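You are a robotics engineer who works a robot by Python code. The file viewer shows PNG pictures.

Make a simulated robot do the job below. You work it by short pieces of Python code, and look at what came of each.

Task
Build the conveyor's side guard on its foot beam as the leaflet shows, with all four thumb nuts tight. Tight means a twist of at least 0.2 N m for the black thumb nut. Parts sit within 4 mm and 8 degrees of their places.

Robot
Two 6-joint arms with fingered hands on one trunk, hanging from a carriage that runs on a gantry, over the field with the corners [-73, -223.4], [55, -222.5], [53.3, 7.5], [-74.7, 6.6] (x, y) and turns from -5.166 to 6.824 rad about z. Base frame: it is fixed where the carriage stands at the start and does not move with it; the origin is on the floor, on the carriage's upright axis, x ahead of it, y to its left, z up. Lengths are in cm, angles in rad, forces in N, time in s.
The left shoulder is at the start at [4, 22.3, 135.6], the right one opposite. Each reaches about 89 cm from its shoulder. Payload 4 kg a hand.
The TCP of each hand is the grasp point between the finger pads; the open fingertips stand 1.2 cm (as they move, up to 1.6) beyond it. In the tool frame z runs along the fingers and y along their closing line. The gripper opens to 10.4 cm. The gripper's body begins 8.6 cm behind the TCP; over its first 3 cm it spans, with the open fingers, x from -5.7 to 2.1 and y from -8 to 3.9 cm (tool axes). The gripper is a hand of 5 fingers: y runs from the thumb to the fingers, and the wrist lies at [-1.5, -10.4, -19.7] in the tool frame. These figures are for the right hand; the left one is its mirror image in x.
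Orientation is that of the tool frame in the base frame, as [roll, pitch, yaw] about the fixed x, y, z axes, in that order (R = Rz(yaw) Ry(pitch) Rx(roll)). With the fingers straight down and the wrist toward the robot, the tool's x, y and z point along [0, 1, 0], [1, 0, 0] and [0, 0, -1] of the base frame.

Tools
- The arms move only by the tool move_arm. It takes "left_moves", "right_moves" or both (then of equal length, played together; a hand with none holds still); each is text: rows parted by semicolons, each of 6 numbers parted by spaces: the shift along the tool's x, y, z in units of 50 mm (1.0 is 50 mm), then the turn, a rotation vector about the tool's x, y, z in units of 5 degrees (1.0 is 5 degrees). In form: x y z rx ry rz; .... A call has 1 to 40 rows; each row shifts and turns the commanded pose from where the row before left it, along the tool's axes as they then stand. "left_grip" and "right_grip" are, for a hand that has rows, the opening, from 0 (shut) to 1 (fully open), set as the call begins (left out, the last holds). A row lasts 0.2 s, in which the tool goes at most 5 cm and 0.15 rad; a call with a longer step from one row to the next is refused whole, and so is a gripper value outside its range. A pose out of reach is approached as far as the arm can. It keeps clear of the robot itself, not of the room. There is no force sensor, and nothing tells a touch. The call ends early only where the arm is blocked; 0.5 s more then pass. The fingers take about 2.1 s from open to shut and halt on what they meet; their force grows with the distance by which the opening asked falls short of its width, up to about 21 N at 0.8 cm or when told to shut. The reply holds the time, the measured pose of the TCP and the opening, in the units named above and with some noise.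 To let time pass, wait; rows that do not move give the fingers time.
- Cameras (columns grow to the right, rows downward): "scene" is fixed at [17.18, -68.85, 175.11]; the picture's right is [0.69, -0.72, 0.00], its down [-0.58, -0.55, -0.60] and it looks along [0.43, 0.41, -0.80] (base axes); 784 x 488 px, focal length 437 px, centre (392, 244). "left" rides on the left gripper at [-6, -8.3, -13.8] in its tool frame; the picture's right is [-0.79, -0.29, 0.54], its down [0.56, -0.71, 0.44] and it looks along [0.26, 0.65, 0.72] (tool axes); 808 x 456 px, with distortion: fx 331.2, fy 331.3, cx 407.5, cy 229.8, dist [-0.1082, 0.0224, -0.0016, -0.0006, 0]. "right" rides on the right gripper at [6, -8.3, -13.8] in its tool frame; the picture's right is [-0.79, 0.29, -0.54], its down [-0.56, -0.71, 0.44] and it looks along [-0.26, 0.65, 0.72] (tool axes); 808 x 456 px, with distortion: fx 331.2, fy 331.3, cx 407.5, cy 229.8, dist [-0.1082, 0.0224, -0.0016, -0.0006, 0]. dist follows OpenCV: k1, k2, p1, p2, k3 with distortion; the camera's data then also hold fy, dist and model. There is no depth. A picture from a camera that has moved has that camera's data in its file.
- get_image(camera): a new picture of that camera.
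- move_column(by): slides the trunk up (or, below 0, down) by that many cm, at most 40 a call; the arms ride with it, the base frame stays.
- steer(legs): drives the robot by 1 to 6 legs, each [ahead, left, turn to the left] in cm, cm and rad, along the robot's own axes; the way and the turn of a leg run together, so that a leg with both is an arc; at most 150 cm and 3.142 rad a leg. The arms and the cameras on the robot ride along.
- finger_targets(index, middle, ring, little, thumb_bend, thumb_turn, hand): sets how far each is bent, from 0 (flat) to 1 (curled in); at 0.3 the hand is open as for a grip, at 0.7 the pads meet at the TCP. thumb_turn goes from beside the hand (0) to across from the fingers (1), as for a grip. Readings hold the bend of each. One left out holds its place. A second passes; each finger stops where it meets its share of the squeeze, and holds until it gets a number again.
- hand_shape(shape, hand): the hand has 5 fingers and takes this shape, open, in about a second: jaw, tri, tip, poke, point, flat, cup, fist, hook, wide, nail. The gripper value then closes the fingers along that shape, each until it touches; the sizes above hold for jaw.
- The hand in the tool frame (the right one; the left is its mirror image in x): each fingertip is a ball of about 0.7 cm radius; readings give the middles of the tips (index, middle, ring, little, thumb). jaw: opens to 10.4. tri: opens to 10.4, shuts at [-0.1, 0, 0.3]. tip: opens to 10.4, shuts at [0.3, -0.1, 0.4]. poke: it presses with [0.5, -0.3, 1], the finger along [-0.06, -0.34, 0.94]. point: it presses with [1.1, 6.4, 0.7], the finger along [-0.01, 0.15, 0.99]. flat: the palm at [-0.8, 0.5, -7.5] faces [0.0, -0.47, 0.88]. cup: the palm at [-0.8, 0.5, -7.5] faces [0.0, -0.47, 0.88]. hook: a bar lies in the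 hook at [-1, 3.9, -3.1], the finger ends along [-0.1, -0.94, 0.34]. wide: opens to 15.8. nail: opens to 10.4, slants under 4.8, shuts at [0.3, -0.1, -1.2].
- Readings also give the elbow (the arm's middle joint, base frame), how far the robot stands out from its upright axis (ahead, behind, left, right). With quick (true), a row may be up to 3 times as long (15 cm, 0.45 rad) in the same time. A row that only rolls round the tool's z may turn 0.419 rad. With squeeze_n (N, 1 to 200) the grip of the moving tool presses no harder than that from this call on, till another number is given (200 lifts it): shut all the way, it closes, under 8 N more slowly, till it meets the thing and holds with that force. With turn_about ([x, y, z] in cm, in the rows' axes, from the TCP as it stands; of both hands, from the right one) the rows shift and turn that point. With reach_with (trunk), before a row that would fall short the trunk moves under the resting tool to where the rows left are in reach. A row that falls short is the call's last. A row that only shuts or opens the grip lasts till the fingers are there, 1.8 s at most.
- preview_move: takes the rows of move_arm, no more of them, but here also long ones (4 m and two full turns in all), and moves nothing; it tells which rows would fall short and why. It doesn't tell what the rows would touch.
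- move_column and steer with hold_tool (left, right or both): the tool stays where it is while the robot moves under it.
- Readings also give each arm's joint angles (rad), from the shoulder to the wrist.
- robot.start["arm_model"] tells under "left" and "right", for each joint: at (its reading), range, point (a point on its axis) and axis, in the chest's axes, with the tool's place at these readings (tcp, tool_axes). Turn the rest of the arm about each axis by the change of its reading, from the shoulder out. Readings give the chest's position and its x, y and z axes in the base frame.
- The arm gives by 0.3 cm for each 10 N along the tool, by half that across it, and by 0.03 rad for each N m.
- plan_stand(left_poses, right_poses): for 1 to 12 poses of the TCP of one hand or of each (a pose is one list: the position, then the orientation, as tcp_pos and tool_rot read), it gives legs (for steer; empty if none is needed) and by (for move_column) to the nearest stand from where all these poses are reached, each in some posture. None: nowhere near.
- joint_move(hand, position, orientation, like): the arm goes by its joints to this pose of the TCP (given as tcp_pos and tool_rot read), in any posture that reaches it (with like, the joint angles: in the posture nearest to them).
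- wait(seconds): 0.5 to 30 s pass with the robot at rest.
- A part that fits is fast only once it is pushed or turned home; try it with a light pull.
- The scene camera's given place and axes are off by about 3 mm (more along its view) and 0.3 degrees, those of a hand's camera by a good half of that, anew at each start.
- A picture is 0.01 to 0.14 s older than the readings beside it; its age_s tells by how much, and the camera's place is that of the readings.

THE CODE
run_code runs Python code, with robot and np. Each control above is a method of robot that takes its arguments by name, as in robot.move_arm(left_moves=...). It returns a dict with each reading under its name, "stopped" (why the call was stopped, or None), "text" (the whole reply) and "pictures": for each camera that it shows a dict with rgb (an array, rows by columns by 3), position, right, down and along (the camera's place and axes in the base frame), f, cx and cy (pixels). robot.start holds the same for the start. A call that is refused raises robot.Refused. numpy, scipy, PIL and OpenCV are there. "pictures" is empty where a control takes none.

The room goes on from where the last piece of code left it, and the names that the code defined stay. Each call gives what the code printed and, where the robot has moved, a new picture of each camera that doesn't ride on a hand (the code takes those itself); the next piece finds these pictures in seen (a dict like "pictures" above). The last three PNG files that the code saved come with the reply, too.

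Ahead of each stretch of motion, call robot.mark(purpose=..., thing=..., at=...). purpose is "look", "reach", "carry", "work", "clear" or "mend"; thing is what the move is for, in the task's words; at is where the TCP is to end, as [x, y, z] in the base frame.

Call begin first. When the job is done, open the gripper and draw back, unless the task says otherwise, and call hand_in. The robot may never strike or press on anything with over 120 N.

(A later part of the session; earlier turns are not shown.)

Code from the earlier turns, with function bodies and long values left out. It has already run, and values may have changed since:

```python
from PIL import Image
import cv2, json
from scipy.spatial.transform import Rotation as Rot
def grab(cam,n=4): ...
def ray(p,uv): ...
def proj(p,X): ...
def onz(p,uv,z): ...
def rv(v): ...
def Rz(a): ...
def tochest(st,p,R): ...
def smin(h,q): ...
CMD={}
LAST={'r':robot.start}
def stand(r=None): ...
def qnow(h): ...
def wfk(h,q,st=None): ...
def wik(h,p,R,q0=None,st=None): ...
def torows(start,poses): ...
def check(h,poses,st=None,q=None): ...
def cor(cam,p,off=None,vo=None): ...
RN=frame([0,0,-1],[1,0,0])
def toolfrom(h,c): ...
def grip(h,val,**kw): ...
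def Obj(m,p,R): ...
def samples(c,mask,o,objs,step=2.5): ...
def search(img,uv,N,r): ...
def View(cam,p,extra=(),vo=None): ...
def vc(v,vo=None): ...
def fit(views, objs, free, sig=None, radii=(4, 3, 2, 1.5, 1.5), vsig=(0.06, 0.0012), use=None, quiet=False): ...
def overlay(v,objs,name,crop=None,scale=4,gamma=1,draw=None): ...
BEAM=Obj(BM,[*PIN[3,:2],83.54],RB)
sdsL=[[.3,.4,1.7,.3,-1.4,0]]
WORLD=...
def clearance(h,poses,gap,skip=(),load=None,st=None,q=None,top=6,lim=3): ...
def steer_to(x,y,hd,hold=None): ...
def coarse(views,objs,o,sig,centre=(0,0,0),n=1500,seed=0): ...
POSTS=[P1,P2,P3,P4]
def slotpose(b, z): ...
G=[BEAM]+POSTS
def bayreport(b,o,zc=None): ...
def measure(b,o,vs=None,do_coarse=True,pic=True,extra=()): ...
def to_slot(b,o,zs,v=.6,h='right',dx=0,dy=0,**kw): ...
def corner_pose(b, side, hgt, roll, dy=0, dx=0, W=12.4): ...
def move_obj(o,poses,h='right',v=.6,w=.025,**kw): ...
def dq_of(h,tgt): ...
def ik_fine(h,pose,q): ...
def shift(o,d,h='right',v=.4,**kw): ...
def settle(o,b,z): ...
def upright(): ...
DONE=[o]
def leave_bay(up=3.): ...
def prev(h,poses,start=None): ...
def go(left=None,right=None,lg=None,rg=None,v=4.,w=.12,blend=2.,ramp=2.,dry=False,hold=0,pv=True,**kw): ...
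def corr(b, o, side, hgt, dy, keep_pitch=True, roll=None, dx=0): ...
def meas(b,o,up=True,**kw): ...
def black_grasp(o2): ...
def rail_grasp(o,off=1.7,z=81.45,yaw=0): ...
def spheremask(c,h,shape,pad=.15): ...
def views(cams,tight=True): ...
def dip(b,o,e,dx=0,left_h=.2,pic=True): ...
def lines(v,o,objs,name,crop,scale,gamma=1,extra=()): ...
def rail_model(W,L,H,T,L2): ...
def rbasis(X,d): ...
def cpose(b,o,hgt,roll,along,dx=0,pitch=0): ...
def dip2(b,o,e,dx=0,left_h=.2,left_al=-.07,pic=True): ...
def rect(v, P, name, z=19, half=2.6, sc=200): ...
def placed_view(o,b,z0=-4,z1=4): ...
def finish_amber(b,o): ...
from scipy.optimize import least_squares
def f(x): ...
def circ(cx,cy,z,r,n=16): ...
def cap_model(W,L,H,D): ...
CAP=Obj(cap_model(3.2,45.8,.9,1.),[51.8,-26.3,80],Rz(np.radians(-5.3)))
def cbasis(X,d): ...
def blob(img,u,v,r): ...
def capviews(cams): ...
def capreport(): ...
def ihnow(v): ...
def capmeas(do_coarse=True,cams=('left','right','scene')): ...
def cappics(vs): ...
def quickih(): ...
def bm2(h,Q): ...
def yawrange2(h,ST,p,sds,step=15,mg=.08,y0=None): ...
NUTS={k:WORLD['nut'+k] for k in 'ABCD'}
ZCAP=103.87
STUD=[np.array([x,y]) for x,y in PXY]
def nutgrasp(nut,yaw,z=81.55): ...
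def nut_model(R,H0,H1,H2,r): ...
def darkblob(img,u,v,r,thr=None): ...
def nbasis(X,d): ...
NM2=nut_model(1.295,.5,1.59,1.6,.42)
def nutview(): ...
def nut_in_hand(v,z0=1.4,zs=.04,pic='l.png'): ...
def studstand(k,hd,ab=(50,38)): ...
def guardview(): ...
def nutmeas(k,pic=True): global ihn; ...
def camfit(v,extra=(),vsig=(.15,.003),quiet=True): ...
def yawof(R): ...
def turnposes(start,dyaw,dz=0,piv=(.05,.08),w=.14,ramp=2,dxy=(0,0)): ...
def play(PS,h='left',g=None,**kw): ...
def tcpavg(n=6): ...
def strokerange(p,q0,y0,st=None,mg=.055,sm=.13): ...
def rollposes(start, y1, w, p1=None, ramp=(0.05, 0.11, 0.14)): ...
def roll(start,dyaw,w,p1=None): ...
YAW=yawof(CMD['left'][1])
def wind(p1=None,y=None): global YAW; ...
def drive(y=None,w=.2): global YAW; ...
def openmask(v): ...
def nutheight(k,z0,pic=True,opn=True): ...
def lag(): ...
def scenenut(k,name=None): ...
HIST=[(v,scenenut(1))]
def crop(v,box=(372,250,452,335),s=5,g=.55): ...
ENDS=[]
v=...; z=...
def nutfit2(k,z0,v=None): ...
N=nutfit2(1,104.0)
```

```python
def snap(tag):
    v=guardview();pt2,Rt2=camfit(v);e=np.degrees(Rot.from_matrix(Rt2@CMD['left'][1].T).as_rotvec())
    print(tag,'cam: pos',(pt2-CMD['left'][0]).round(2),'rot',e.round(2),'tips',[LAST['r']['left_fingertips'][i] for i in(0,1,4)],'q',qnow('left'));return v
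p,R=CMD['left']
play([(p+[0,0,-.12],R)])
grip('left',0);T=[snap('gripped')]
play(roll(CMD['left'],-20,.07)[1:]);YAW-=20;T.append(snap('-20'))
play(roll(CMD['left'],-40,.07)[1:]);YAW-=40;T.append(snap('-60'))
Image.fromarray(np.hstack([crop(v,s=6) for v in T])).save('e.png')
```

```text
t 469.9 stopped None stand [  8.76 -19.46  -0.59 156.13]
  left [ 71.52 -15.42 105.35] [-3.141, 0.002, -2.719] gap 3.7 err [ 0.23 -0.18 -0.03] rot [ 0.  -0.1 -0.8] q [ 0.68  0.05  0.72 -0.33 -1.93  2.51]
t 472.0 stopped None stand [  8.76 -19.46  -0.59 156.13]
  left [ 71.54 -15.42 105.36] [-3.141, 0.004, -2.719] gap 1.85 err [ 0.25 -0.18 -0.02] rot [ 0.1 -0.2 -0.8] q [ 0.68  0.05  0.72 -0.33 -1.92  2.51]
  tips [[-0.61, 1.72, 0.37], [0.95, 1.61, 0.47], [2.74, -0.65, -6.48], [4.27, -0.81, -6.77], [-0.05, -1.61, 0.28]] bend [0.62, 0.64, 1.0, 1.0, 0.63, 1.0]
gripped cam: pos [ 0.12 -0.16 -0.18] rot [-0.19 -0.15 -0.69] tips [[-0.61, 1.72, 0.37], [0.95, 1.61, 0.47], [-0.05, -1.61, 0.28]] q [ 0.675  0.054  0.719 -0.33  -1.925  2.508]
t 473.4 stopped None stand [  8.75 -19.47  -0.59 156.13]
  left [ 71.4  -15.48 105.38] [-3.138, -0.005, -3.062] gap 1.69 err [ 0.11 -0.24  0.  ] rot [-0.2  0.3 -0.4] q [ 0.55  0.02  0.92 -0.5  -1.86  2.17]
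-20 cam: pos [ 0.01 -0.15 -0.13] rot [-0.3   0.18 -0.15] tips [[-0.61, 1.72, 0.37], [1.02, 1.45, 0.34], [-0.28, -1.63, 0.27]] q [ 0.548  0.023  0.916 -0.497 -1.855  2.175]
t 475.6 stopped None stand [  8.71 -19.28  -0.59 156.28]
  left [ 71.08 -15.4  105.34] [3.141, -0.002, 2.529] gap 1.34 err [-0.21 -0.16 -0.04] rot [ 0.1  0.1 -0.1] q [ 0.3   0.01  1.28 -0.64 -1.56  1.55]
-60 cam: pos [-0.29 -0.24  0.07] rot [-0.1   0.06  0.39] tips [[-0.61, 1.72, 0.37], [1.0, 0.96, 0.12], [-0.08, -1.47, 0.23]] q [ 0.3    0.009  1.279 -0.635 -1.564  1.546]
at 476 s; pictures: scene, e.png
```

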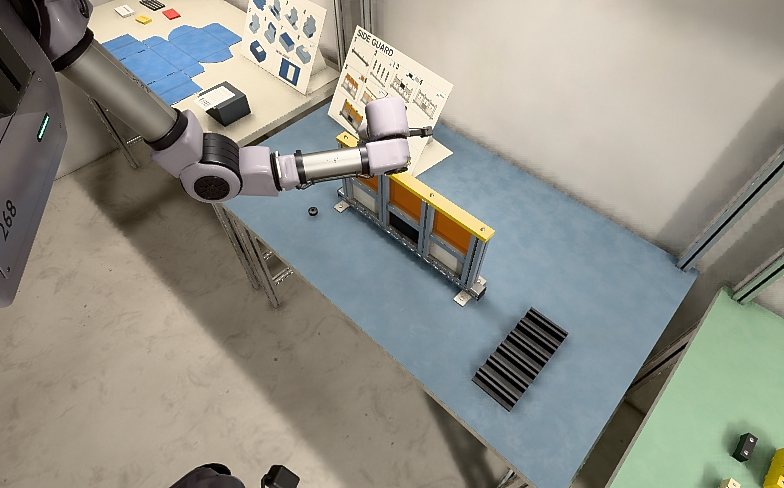

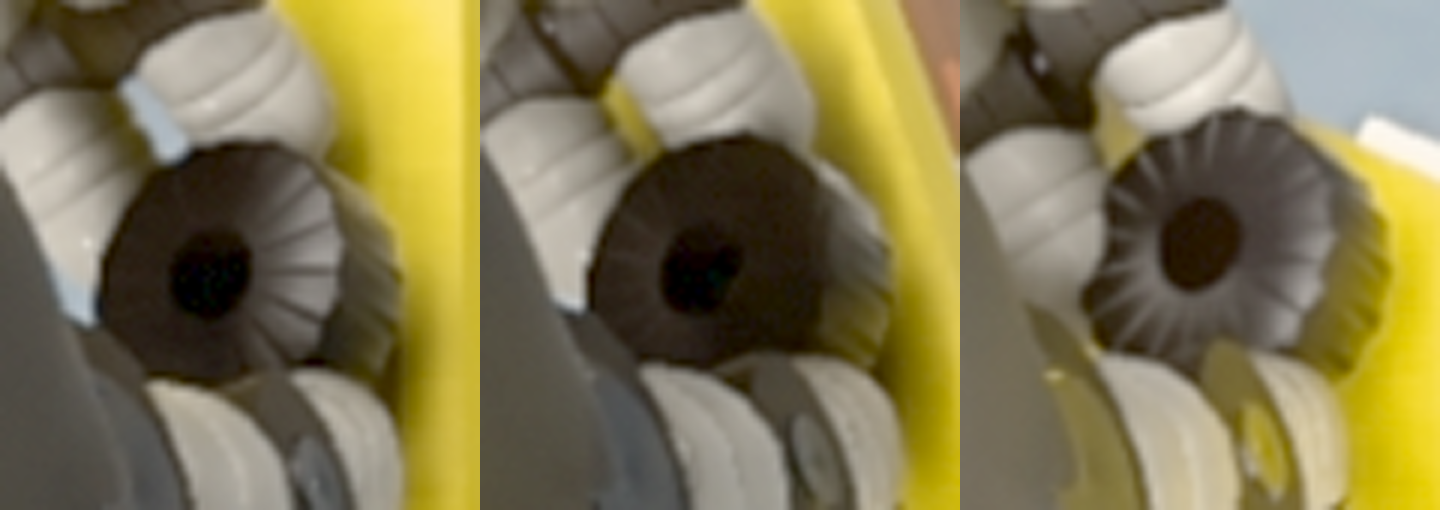

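```python
va=guardview();pa,Ra=camfit(va);qa=qnow('left')
grip('left',.34)
vb=snap('open');pb,Rb_=camfit(vb);qb=qnow('left')
print('spring',(pb-pa).round(3),np.degrees(Rot.from_matrix(Rb_@Ra.T).as_rotvec()).round(2),'dq',(qb-qa).round(3))
Image.fromarray(np.hstack([crop(v,s=7) for v in(va,vb)])).save('e.png')
```

```text
t 477.3 stopped None stand [  8.73 -19.4   -0.59 156.09]
  left [ 71.44 -15.5  105.39] [-3.138, 0.002, 2.522] gap 3.67 err [ 0.15 -0.26  0.01] rot [-0.2  0.  -0.5] q [ 0.3   0.01  1.28 -0.63 -1.56  1.54]
  tips [[-0.85, 2.53, 0.45], [0.99, 2.56, 0.44], [2.57, -0.7, -5.59], [4.16, -0.91, -6.21], [0.0, -2.58, 0.38]] bend [0.57, 0.56, 0.95, 0.96, 0.55, 1.0]
open cam: pos [ 0.09 -0.33  0.16] rot [-0.34 -0.07 -0.27] tips [[-0.85, 2.53, 0.45], [0.99, 2.56, 0.44], [0.0, -2.58, 0.38]] q [ 0.302  0.01   1.276 -0.632 -1.557  1.541]
spring [ 0.374 -0.088  0.093] [-0.24 -0.13 -0.65] dq [ 0.002  0.001 -0.003  0.003  0.007 -0.005]
at 477 s; pictures: scene, e.png
```

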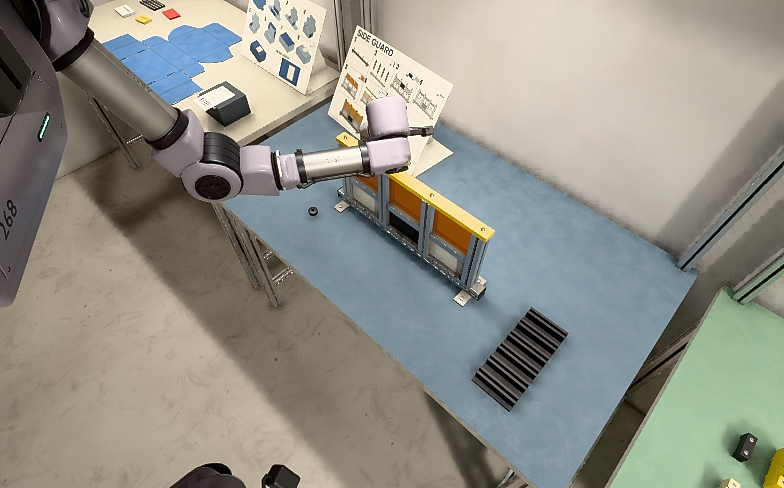

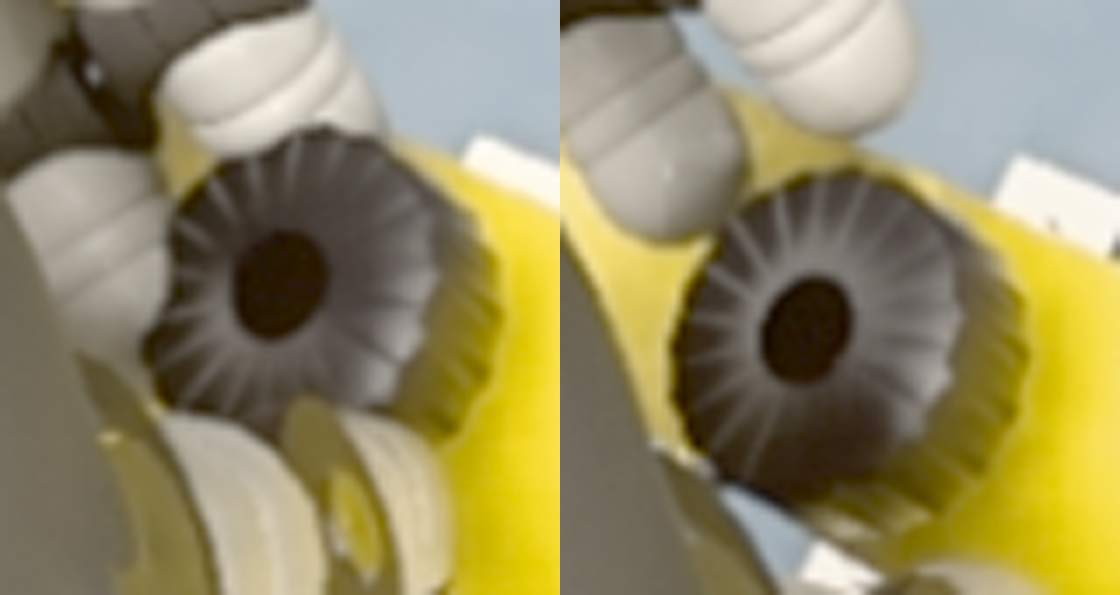

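```python
def spring(va,vb,draw=None):
    ga,gb=[cv2.cvtColor(v['p']['rgb'],cv2.COLOR_RGB2GRAY) for v in(va,vb)];c=vc(va,np.zeros(6))
    m=(cv2.dilate(np.maximum(va['mask'],vb['mask']),np.ones((25,25),np.uint8))==0).astype(np.uint8)
    P=cv2.goodFeaturesToTrack(ga,400,.01,8,mask=m);Q,st_,_=cv2.calcOpticalFlowPyrLK(ga,gb,P,None,winSize=(17,17),maxLevel=2)
    P=P[st_[:,0]>0,0];Q=Q[st_[:,0]>0,0];X=[];k=[]
    L=WORLD['leaflet'];n_=np.array([-np.cos(np.radians(30))*.995,np.cos(np.radians(30))*.095,.5]);
    for i,uv in enumerate(P):
        o_,d=ray(c,uv);t=(80-o_[2])/d[2] if d[2]<-.02 else 150;x=o_+t*d
        tl=((np.array([89.5,-7.4,80])-o_)@n_)/(d@n_);xl=o_+tl*d
        if tl>0 and 80<xl[2]<106.5 and -9<xl[1]<35: x=xl
        elif not(45<x[0]<112 and -100<x[1]<100): x=o_+min(t*2,150)*d
        # drop what lies on the guard
        tg=(71.5-o_[0])/d[0] if abs(d[0])>1e-3 else -1;hit=any(abs((o_+s*d)[0]-71.5)<2.2 and -47<(o_+s*d)[1]<2 and 84<(o_+s*d)[2]<106 for s in np.arange(5,70,.5))
        if not hit: X.append(x);k.append(i)
    X=np.array(X);P=P[k];Q=Q[k];pt,Rt=toolfrom('left',va['p'])
    f=lambda x:(proj(c,pt+(X-pt-x[:3])@rv(x[3:]))-proj(c,X)-(Q-P)).ravel()
    s=least_squares(f,np.zeros(6),loss='cauchy',f_scale=.2,x_scale=[.1]*3+[.002]*3);sd=np.sqrt(np.diag(np.linalg.inv(s.jac.T@s.jac)))*np.median(np.abs(s.fun))*1.5
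    print('  spring: n',len(X),'shift',s.x[:3].round(3),'turn deg',np.degrees(s.x[3:]).round(3),'+-',np.degrees(sd[5]).round(3),'res %.2f'%np.median(np.abs(s.fun)),'=> twist %.2f N m'%(-s.x[5]/.03));return s.x
spring(va,vb)
Ra_,Rb2=wfk('left',qa)[1],wfk('left',qb)[1];print(np.degrees(Rot.from_matrix(Rb2@Ra_.T).as_rotvec()).round(2),(wfk('left',qb)[0]-wfk('left',qa)[0]).round(2))
Image.fromarray(vb['p']['rgb']).save('l.png')
```

```text
spring: n 238 shift [ 0.281 -0.136  0.063] turn deg [-0.205 -0.238 -0.509] +- 0.005 res 0.08 => twist 0.30 N m
[-0.14 -0.02 -0.45] [ 0.15 -0.1  -0.03]
at 477 s; pictures: l.png
```

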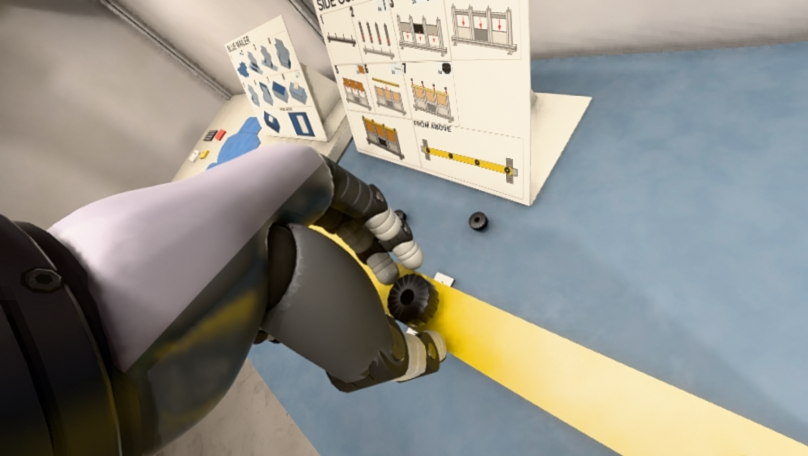

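```python
def placed(k,nut):
    nut['p']=np.r_[STUD[k],ZCAP];nut['R']=np.eye(3);DONE.append(nut);WORLD['nut%d'%(k+1)]=nut
placed(1,NUTS['D'])
def carried(P,s_from,s_to):
    p,R=tochest(s_from,*P);return Rz(s_to[2])@p+s_to[[0,1,3]],Rz(s_to[2])@R
nut=NUTS['C']
vsc=View('scene',grab('scene',4),[]);vsc['mask'][:]=0
fit([vsc],[nut],[nut],sig=[[.3,.3,.005,.001,.001,.001]],radii=(2,1.5,1.2))
S1=studstand(0,-20.5);S1[3]=stand()[3];print(S1)
for yaw in(30,40,50,60):
    qq,ok=wik('left',np.r_[nut['p'][:2],81.4],Rz(np.radians(yaw))@RN,qnow('left'),S1);print(yaw,ok,qq.round(2),round(smin('left',qq),2))
gp,Rp=nutgrasp(nut,45,81.5)
hov=carried((gp+[0,0,2.8],Rp),S1,stand());print(hov[0],yawof(hov[1]))
p0,R0=CMD['left']
path=[(p0+[0,0,2.6],R0),(p0+[-3,1.5,3.6],R0),(np.r_[hov[0][:2]+[0,-1],104.],hov[1]),hov]
PS=go(left=path,v=4,dry=True);q1=clearance('left',PS['left'],3.6,lim=4)
for t in np.linspace(0,1,4):
    st=stand()*(1-t)+S1*t;clearance('left',[carried(hov,stand(),st)],3.6,st=st,q=q1,lim=5)
```

```text
fit [('s', 51, 0.14)]
  p [60.9   3.57 79.98] +- [0.16 0.18 0.  ] rot vs beam [ 0.01  0.   -8.44] +- [0.06 0.06 0.06]
  vo [[-0.0, -0.0, -0.0, -0.0, 0.0, -0.0]]
[ 11.189 -19.503  -0.358 156.09 ]
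30 True [ 0.04  0.1   0.71 -0.92 -0.5   1.67] 0.15
40 True [ 0.08  0.08  0.67 -0.92 -0.61  1.8 ] 0.18
50 True [ 0.13  0.06  0.61 -0.9  -0.72  1.92] 0.19
60 True [ 0.19  0.04  0.53 -0.87 -0.81  2.05] 0.17
[62.417 -8.542 84.3  ] 31.692337640277962
left n 12 margin 0.35 smin 0.25 dq 0.19 q [ 0.02  0.06  0.88 -0.79 -0.78  1.69]
  preview: every row is in reach
left fingertips at the last pose, as now bent (base frame): [[65.2, -8.2, 83.8], [64.3, -6.6, 83.8], [60.7, -6.9, 89.8], [59.7, -5.6, 90.4], [60.4, -10.1, 84.0]]
  clearance: [('nut2', 'tip', 0.6, 0), ('cap', 'tip', 1.3, 0), ('post2', 'tip', 1.8, 0), ('up1', 'tip', 2.6, 0), ('up2', 'tip', 3.0, 0), ('table', 'tip', 3.2, 11)]
  clearance: [('table', 'tip', 3.2, 0), ('mid1', 'finger', 3.7, 0), ('mid1', 'palm', 4.0, 0), ('beam', 'tip', 4.2, 0), ('mid1', 'tip', 4.5, 0), ('low1', 'tip', 4.6, 0)]
  clearance: [('table', 'tip', 3.2, 0), ('beam', 'tip', 3.4, 0), ('nutC', 'tip', 3.5, 0), ('post1', 'tip', 3.6, 0), ('post1', 'finger', 3.6, 0), ('post1', 'palm', 3.9, 0)]
  clearance: [('nutC', 'tip', 2.0, 0), ('table', 'tip', 3.2, 0), ('beam', 'tip', 3.3, 0), ('post1', 'finger', 4.2, 0), ('post1', 'tip', 4.2, 0), ('post1', 'palm', 4.4, 0)]
  clearance: [('nutC', 'tip', 1.9, 0), ('table', 'tip', 3.2, 0)]
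at 477 s; pictures: scene
```

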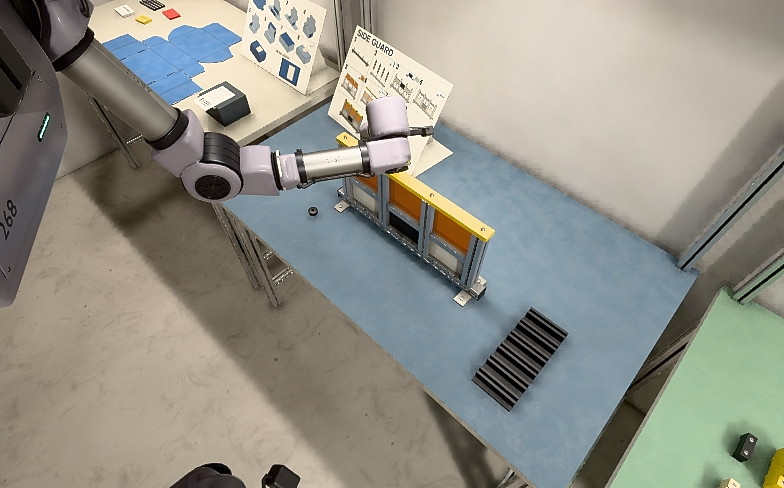

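```python
p0,R0=CMD['left'];CMD['left']=(p0+[.14,-.24,-.02],Rz(np.radians(-.5))@R0);p0,R0=CMD['left']
path=[(p0+[0,0,2.6],R0),(p0+[-3,1.5,3.6],R0),(np.r_[hov[0][:2]+[0,-1],104.],hov[1]),hov]
robot.mark(purpose='reach',thing='second black thumb nut',at=[float(x) for x in gp])
go(left=path,v=4,lg=.37)
steer_to(*S1[:3])
def nutontable(nut):
    v=views(('left',),tight=False)[0];v['mask'][:]=0;cv2.fillPoly(v['mask'],[np.array([[360,280],[385,312],[400,328],[412,332],[422,328],[436,328],[445,334],[450,350],[450,380],[360,380]],np.int32)],1)
    nut['R']=np.eye(3);nut['p'][2]=80.
    coarse([v],[nut],nut,[.25,.25,.001,1e-4,1e-4,1e-4],n=600)
    fit([v],[nut],[nut],sig=[[.3,.3,.005,.001,.001,.001]],radii=(2,1.5,1.2),vsig=(.001,.00001),quiet=True);nut['R']=np.eye(3)
    pt,Rt=toolfrom('left',v['p']);print('  nut',nut['p'].round(2),'in tool',(Rt.T@(nut['p']-pt)).round(2),'tcp',pt.round(2),'cmd',CMD['left'][0].round(2))
    overlay(v,[nut],'l.png',(380,250,480,370),8,gamma=.6);return pt,Rt
pt,Rt=nutontable(nut)
```

```text
t 480.2 stopped None stand [  8.73 -19.4   -0.59 156.09]
  left [62.56 -8.43 84.42] [-3.142, 0.003, 2.122] gap 3.89 err [0.14 0.11 0.12] rot [-0.1 -0.1 -0.1] q [ 0.02  0.06  0.88 -0.79 -0.78  1.69]
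t 481.7 stopped None stand [ 11.3  -19.72  -0.36 156.16]
  left [61.13  3.2  84.25] [-3.141, 0.003, 2.352] gap 3.89 err [ 0.02  0.13 -0.12] rot [-0.1 -0.1 -0.1] q [ 0.02  0.06  0.88 -0.79 -0.78  1.7 ]
  right [ 29.1  -66.2  116.01] [3.137, -0.002, 0.857] gap 4.8 err [-0.2  -0.09 -0.2 ] rot [-0.1 -0.3 -0.2] q [-0.52  0.57  2.4   0.04 -1.3   0.78]
  coarse [ 0.1  -0.02 -0.  ] [-0. -0. -0.]
  nut [60.94  3.56 80.  ] in tool [0.35 0.16 4.28] tcp [61.08  3.2  84.28] cmd [61.11  3.07 84.37]
at 482 s; pictures: scene, l.png
```

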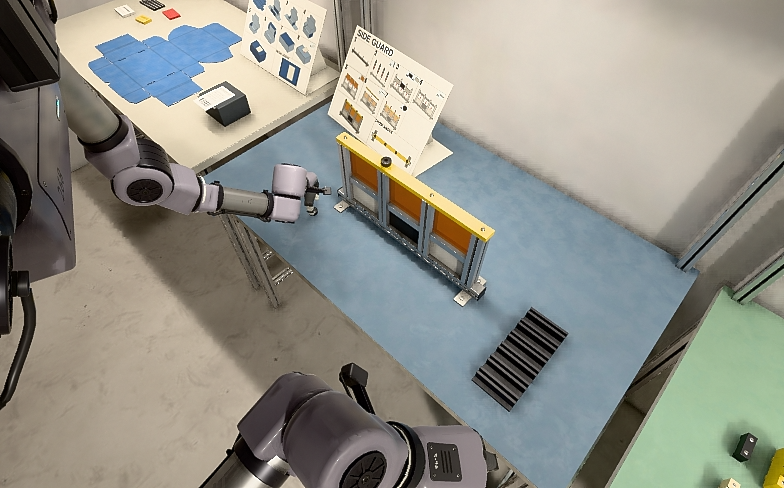

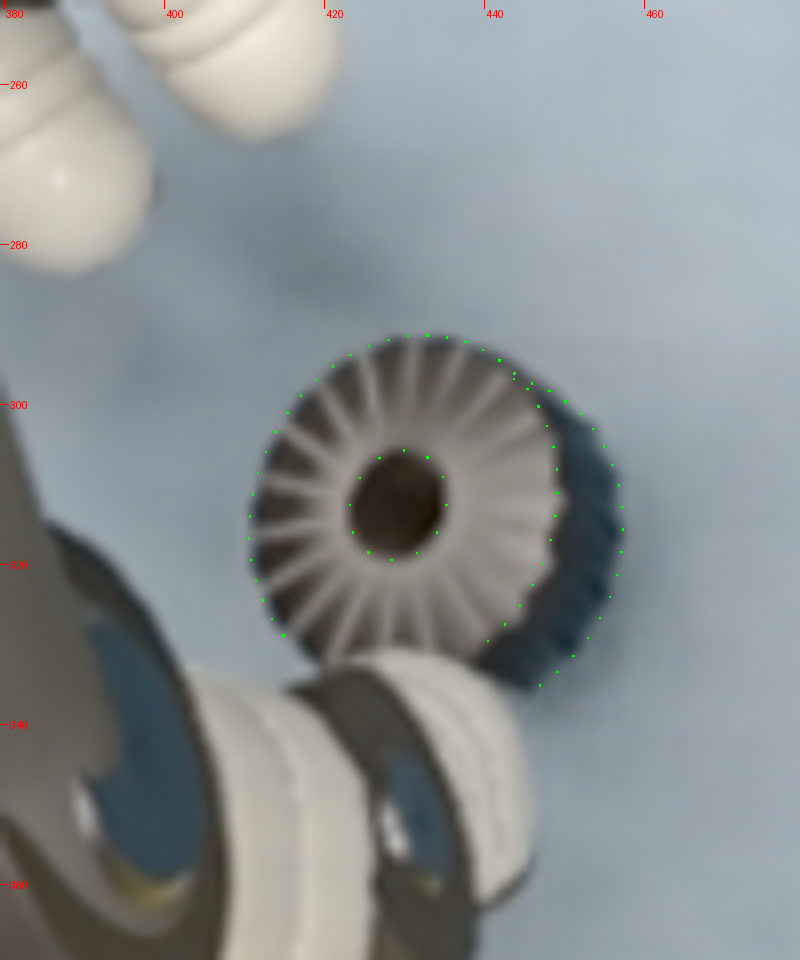

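```python
def picknut(nut,pt,Rt,key,at):
    p,R=CMD['left'];d=nut['p']-Rt@[.05,.08,1.42]-pt
    go(left=[(p+[d[0],d[1],-1.2],R),(p+d,R)],v=1.,blend=.3)
    pt,Rt=toolfrom('left',grab('left',1));l=Rt.T@(nut['p']-pt);print('  nut in tool',l.round(2))
    grip('left',0);WORLD.pop('nut'+key)
    robot.mark(purpose='carry',thing='black thumb nut',at=at)
    return l
l=picknut(nut,pt,Rt,'C',[71.3,-1.4,105.9])
vl=nutview();ihn,N0=nut_in_hand(vl,z0=1.42)
hd=np.degrees(stand()[2]);q=wik('left',np.r_[STUD[0],106.],Rz(np.radians(hd+40))@RN,np.array(sdsL[0],float))[0]
for z in(107.2,106.4,105.5): print(z,strokerange(np.r_[STUD[0],z],q,hd+40))
```

```text
t 483.0 stopped None stand [ 11.31 -19.71  -0.36 156.16]
  left [61.01  3.59 81.42] [3.141, 0.002, 2.356] gap 3.89 err [ 0.06  0.25 -0.09] rot [-0.1 -0.1  0.1] q [ 0.09  0.07  0.65 -0.91 -0.66  1.86]
  nut in tool [-0.1   0.06  1.33]
t 484.3 stopped None stand [ 11.3  -19.72  -0.36 156.16]
  left [60.96  3.59 81.4 ] [3.141, 0.0, 2.356] gap 1.92 err [ 0.01  0.25 -0.11] rot [ 0.  -0.   0.1] q [ 0.09  0.07  0.65 -0.91 -0.66  1.86]
  tips [[-0.69, 1.67, 0.41], [0.99, 1.39, 0.34], [2.58, -0.73, -5.75], [4.21, -0.92, -6.35], [-0.09, -1.75, 0.31]] bend [0.63, 0.65, 0.97, 0.98, 0.62, 1.0]
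  hole px [407.29 297.58] nut bottom in hand [-0.013  0.114  1.424] axis [-0.95  0.46]
107.2 [(np.float64(115.37220181400741), array([ 0.59,  0.04,  0.92, -0.45, -1.95,  2.27])), (np.float64(-134.6277981859926), array([ 0.68,  0.35,  0.87,  0.82, -1.95, -2.11]))]
106.4 [(np.float64(121.37220181400741), array([ 0.63,  0.05,  0.83, -0.39, -1.95,  2.39])), (np.float64(-140.6277981859926), array([ 0.74,  0.32,  0.74,  0.72, -1.94, -2.26]))]
105.5 [(np.float64(145.3722018140074), array([ 0.79,  0.09,  0.53, -0.14, -1.94,  2.8 ])), (np.float64(-136.6277981859926), array([ 0.73,  0.33,  0.73,  0.75, -1.89, -2.21]))]
at 484 s; pictures: scene, l.png
```

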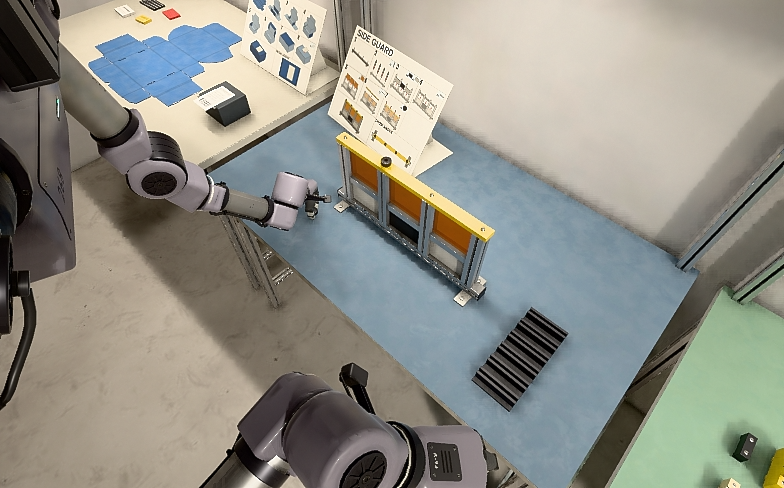

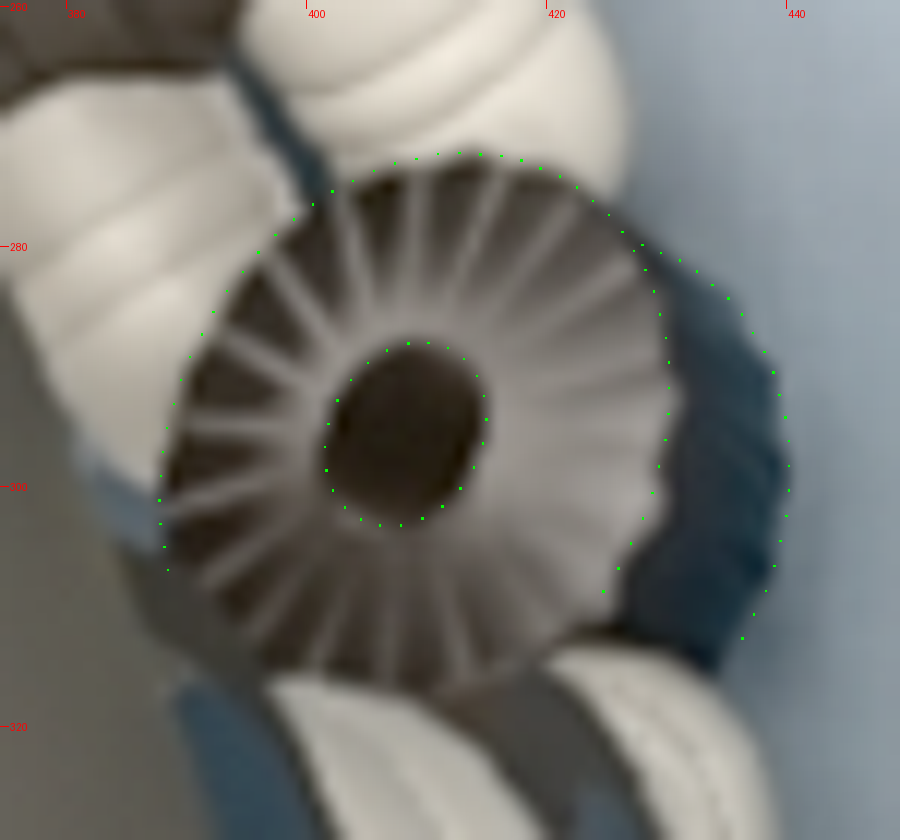

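```python
ihn,N0=nut_in_hand(vl,z0=1.38,pic=None)
def RY(y): return Rz(np.radians(y))@RN
p0,R0=CMD['left'];Y0=113.
tg=np.r_[STUD[0],107.0]-RY(Y0)@[ihn[0][0],ihn[0][1],0]-[.03,.17,0]
path=[(p0+[0,0,4],R0),(np.array([63,1.5,103.]),RY(85)),(np.array([66,0,108.]),RY(98)),(tg,RY(Y0))]
PS=go(left=path,v=3.5,w=.13,dry=True);clearance('left',PS['left'],2.,lim=4,load=(ihn,NM2))
ok,msg,q=check('left',PS['left'])
if ok and 'every row is in reach' in robot.preview_move(left_moves=torows(CMD['left'],PS['left']))['text']:
    go(left=path,v=3.5,w=.13);YAW=Y0
    v,N,e=nutmeas(0)
```

```text
hole px [407.29 297.58] nut bottom in hand [-0.029  0.085  1.386] axis [-0.89  0.65]
left n 13 margin 0.06 smin 0.21 dq 0.19 q [ 0.57  0.03  0.93 -0.47 -1.93  2.24]
  preview: every row is in reach
left fingertips at the last pose, as now bent (base frame): [[71.2, 0.3, 106.5], [69.8, -0.6, 106.5], [69.1, -3.2, 112.7], [67.7, -4.0, 113.3], [71.9, -3.1, 106.6]]
  clearance: [('table', 'tip', 1.2, 0), ('table', 'load', 1.4, 0), ('post1', 'load', 1.7, 11), ('post1', 'tip', 1.7, 12), ('cap', 'tip', 2.0, 12), ('cap', 'load', 2.2, 12)]
t 488.1 stopped None stand [ 11.3  -19.71  -0.36 156.16]
  left [ 71.33  -1.6  107.  ] [-3.136, 0.002, -2.74] gap 0.0 err [0.02 0.08 0.  ] rot [-0.3 -0.2  0. ] q [ 0.57  0.03  0.94 -0.47 -1.93  2.24]
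  in hand [-0.06   0.03   1.387] [-1.2  0.6] tcp [ 71.24  -1.68 107.05] cam-only [ 71.28  -1.55 107.01] cmd [ 71.31  -1.68 107.  ] 
  nut bottom vs stud tip [-0.035 -0.218  1.096] lean [0.6 1.2]
at 488 s; pictures: scene, l.png
```

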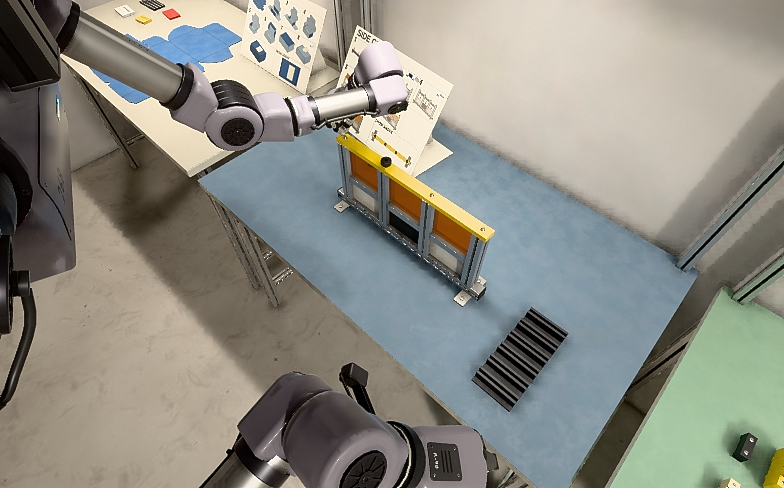

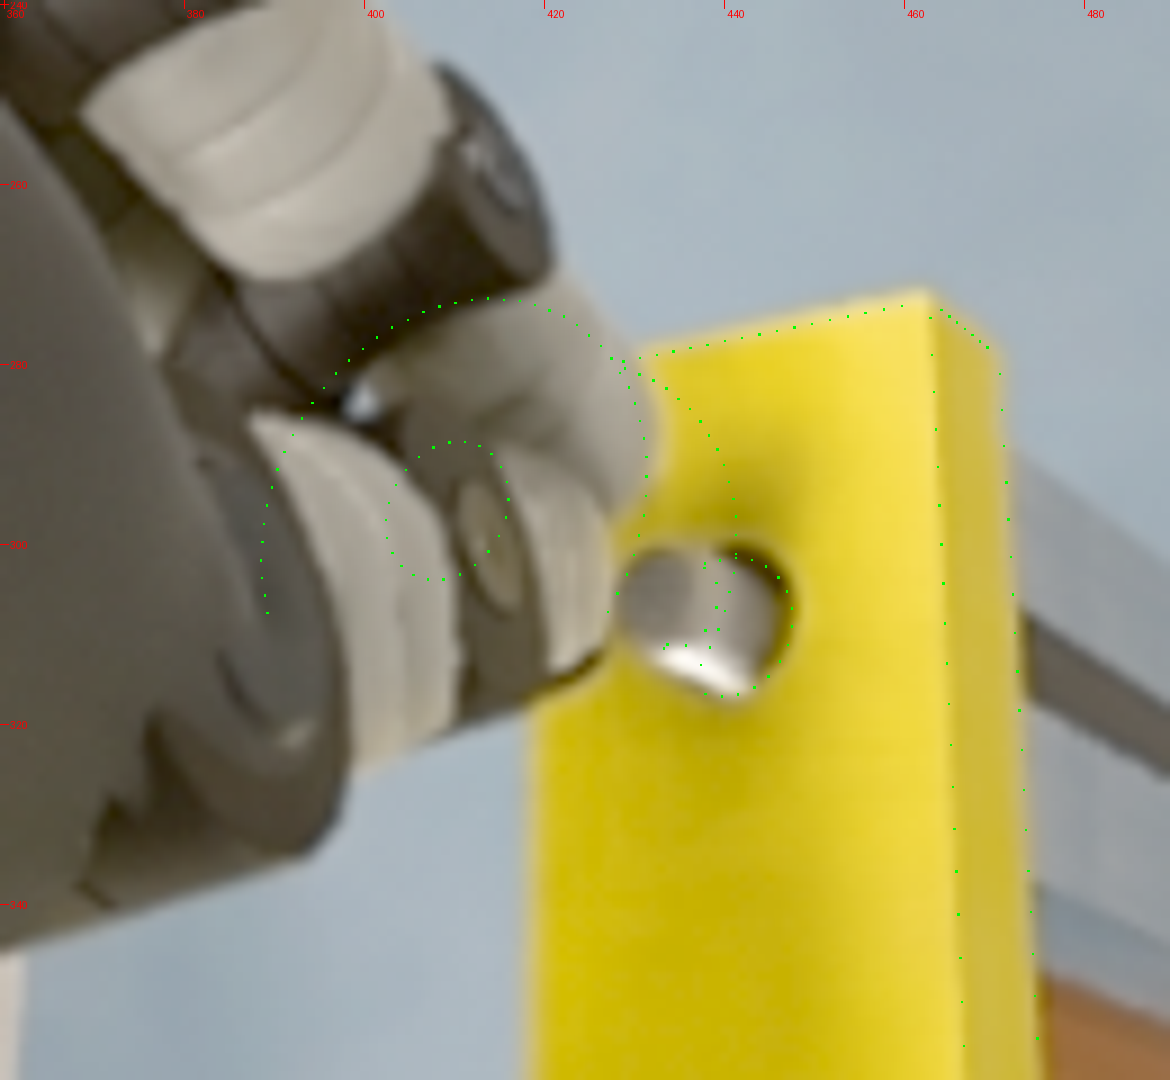

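```python
ps=grab('scene',4);pl=grab('left',3);pr=grab('right',3)
Image.fromarray(cv2.resize(ps['rgb'],None,fx=2,fy=2,interpolation=cv2.INTER_CUBIC)).save('s.png')
Image.fromarray(cv2.resize(pl['rgb'],None,fx=1.8,fy=1.8,interpolation=cv2.INTER_CUBIC)).save('l.png')
Image.fromarray(cv2.resize(pr['rgb'],None,fx=1.8,fy=1.8,interpolation=cv2.INTER_CUBIC)).save('r.png')
print(LAST['r']['text'])
```

```text
clock: 488.1
left_tcp_pos: [71.33, -1.6, 107.0]
left_tool_rot: [-3.136, 0.002, -2.74]
left_finger_gap: 0.0
left_shape: tri
left_bend: [0.7, 0.72, 1.0, 1.0, 0.7, 1.0]
left_fingertips: [[-0.59, 0.53, 0.37], [1.02, 0.12, 0.35], [2.64, -0.58, -6.25], [4.19, -0.95, -6.79], [0.0, -0.06, 0.26]]
left_joint angles: [0.569, 0.03, 0.0, 0.935, -0.466, -1.929, 2.241]
left_elbow: [42.92, -6.37, 128.94]
right_tcp_pos: [29.12, -66.19, 116.01]
right_tool_rot: [3.138, -0.002, 0.859]
right_finger_gap: 4.8
right_shape: tri
right_bend: [0.52, 0.52, 0.95, 0.96, 0.52, 1.0]
right_fingertips: [[0.8, 3.17, 0.36], [-0.97, 3.12, 0.41], [-2.62, -0.66, -5.6], [-4.19, -1.02, -6.22], [-0.03, -3.17, 0.24]]
right_joint angles: [-0.522, 0.567, 0.0, 2.402, 0.045, -1.304, 0.785]
right_elbow: [-10.28, -55.19, 129.36]
left joints allow a turn about the tool's z of: [5.061, -0.698]
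trunk travel left (down, up): [-73.4, 6.6]
robot x, y, heading: [11.34, -19.72, -0.364]
stands out: [62.9, 15.1, 42.3, 48.3]
chest position: [11.3, -19.71, 156.16]
chest axes: [[0.9359, -0.3523, 0.0], [0.3523, 0.9359, 0.0], [0.0, 0.0, 1.0]]
at 488 s; pictures: s.png, l.png, r.png
```

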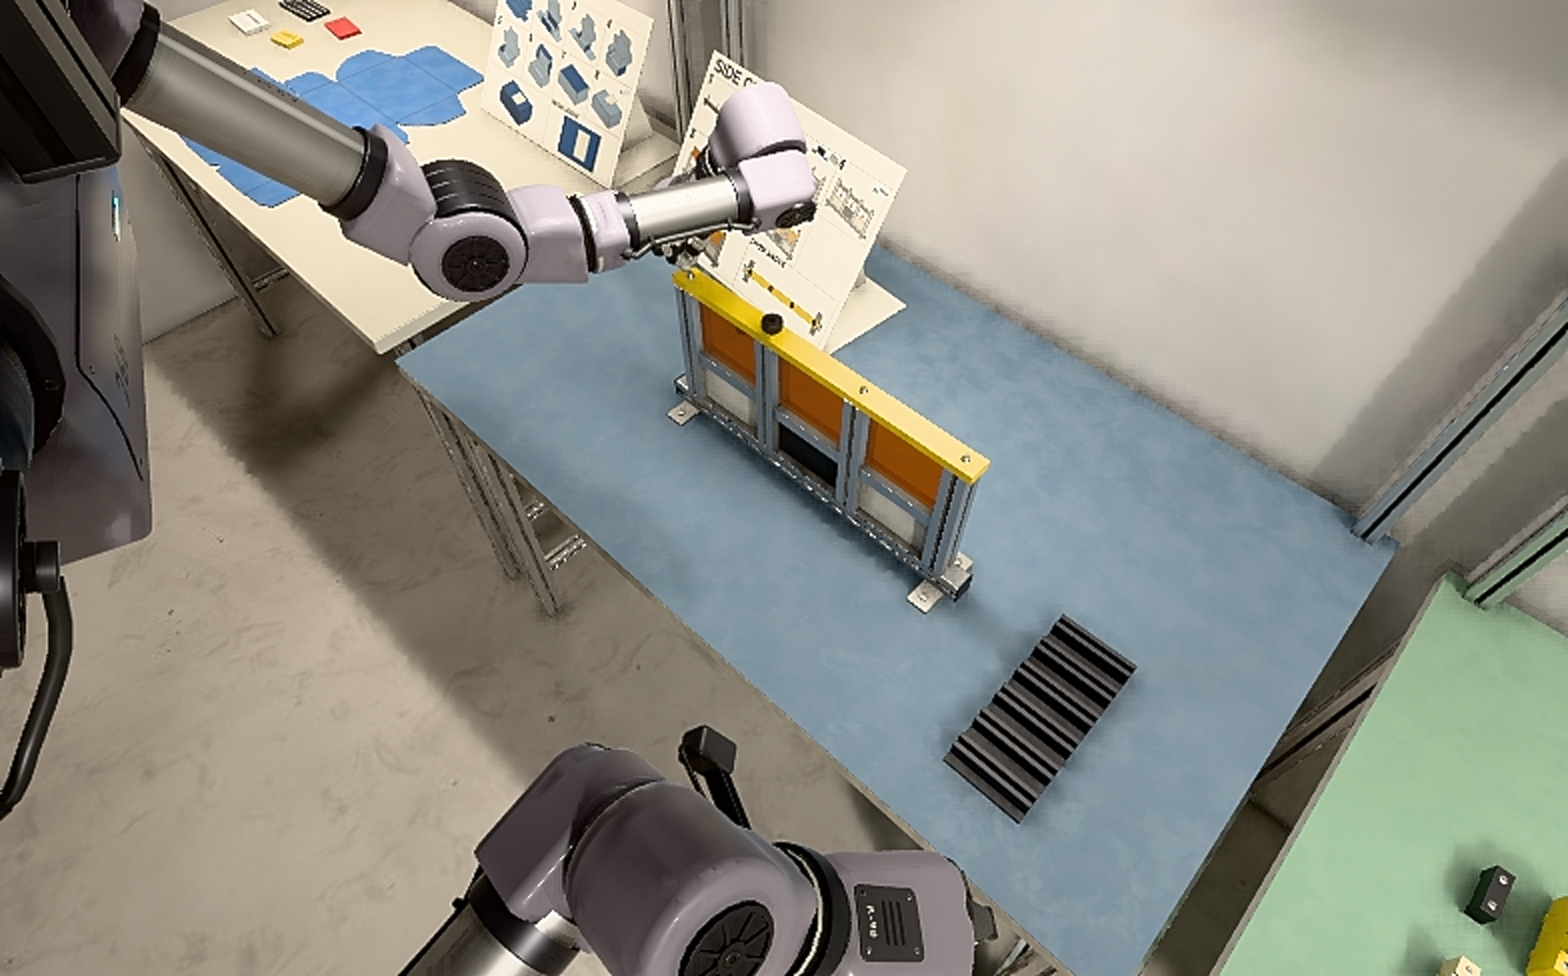

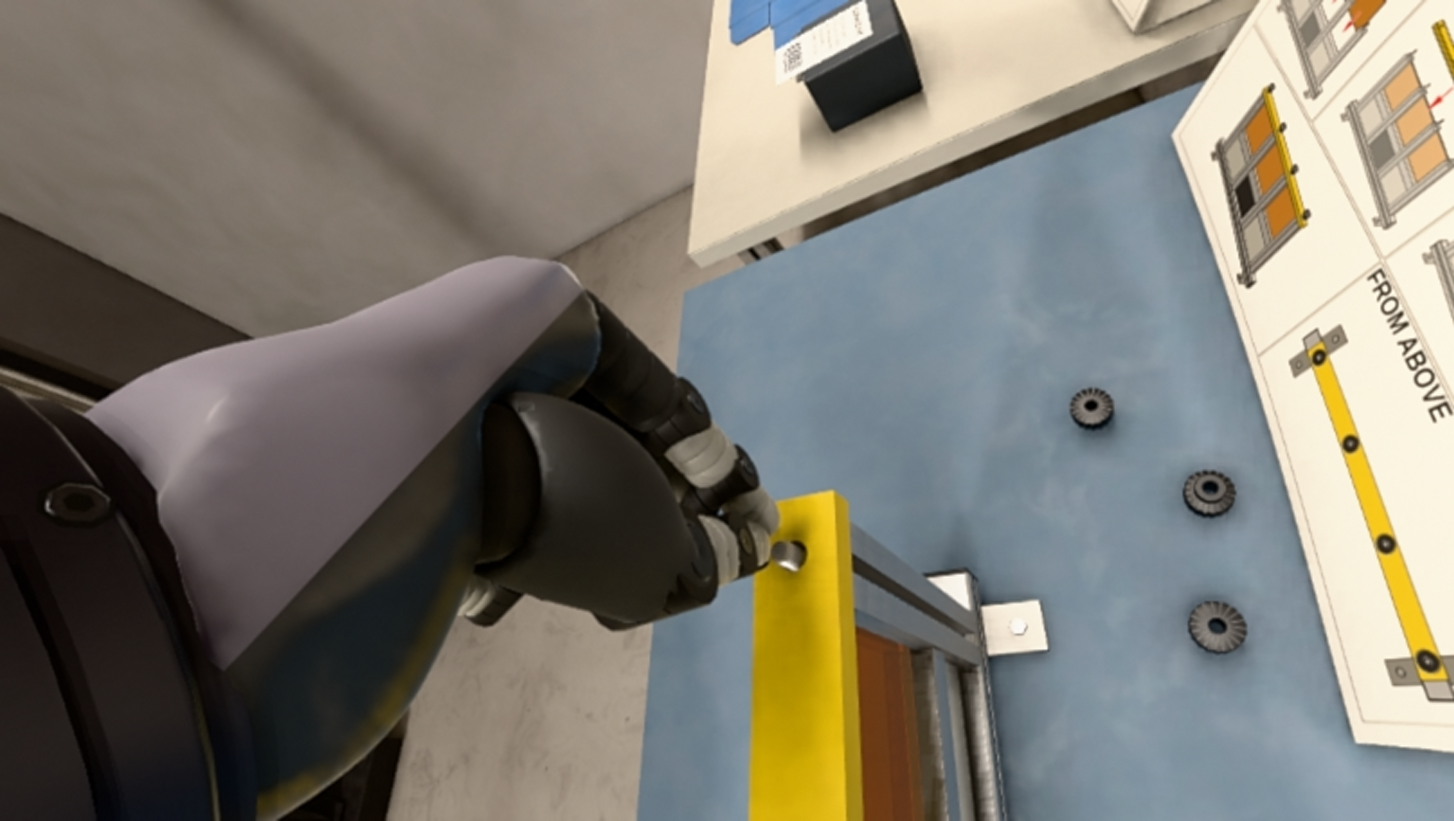

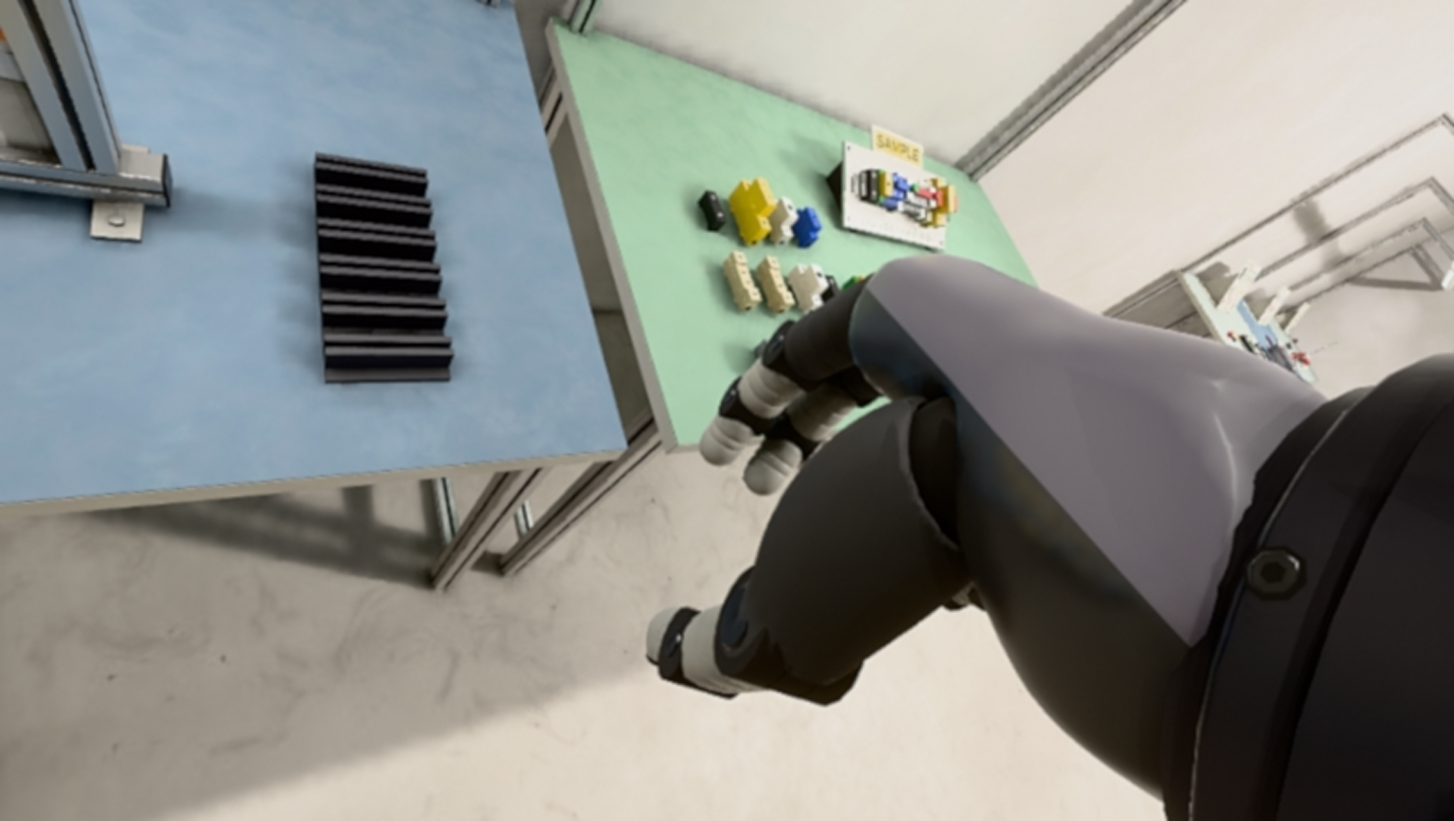

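```python
vl=guardview();camfit(vl);c=vc(vl);tiles=[]
for nm,uv in(('A',(606,227)),('C',(672,274)),('B',(676,348))):
    u,w_=uv;im=vl['p']['rgb'][w_-22:w_+22,u-22:u+22];tiles.append(cv2.resize((255*(im/255.)**.55).astype(np.uint8),None,fx=11,fy=11,interpolation=cv2.INTER_CUBIC))
    print(nm,onz(c,uv,81.1).round(2))
Image.fromarray(np.hstack(tiles)).save('n.png')
for k in 'AB':
    n_=NUTS[k];n_['R']=np.eye(3);w=dict(vl,vo=vl['vo'].copy());fit([w],[n_],[n_],sig=[[.3,.3,.005,.001,.001,.001]],radii=(3,2,1.5,1.2),vsig=(.001,.00001),quiet=True);n_['R']=np.eye(3);print(k,n_['p'].round(2))
print(WORLD['leaflet']['p'],WORLD['leaflet']['R'].round(2),WORLD['leaflet']['m']['B'],WORLD['table']['m']['B'],WORLD['table']['p'])
```

```text
A [81.9  12.78 81.1 ]
C [86.82  5.75 81.1 ]
B [85.16 -1.58 81.1 ]
A [81.97 12.88 80.  ]
B [85.13 -1.51 80.  ]
[89.473 -7.411 80.38 ] [[ 0.1   0.49  0.87]
 [ 1.   -0.05 -0.08]
 [-0.    0.87 -0.49]] [([0, 0, -0.3], [42.3, np.float64(29.943221888623736), 0.1])] [([44, -88, 70], [117, 42, 80])] [0. 0. 0.]
at 488 s; pictures: n.png
```

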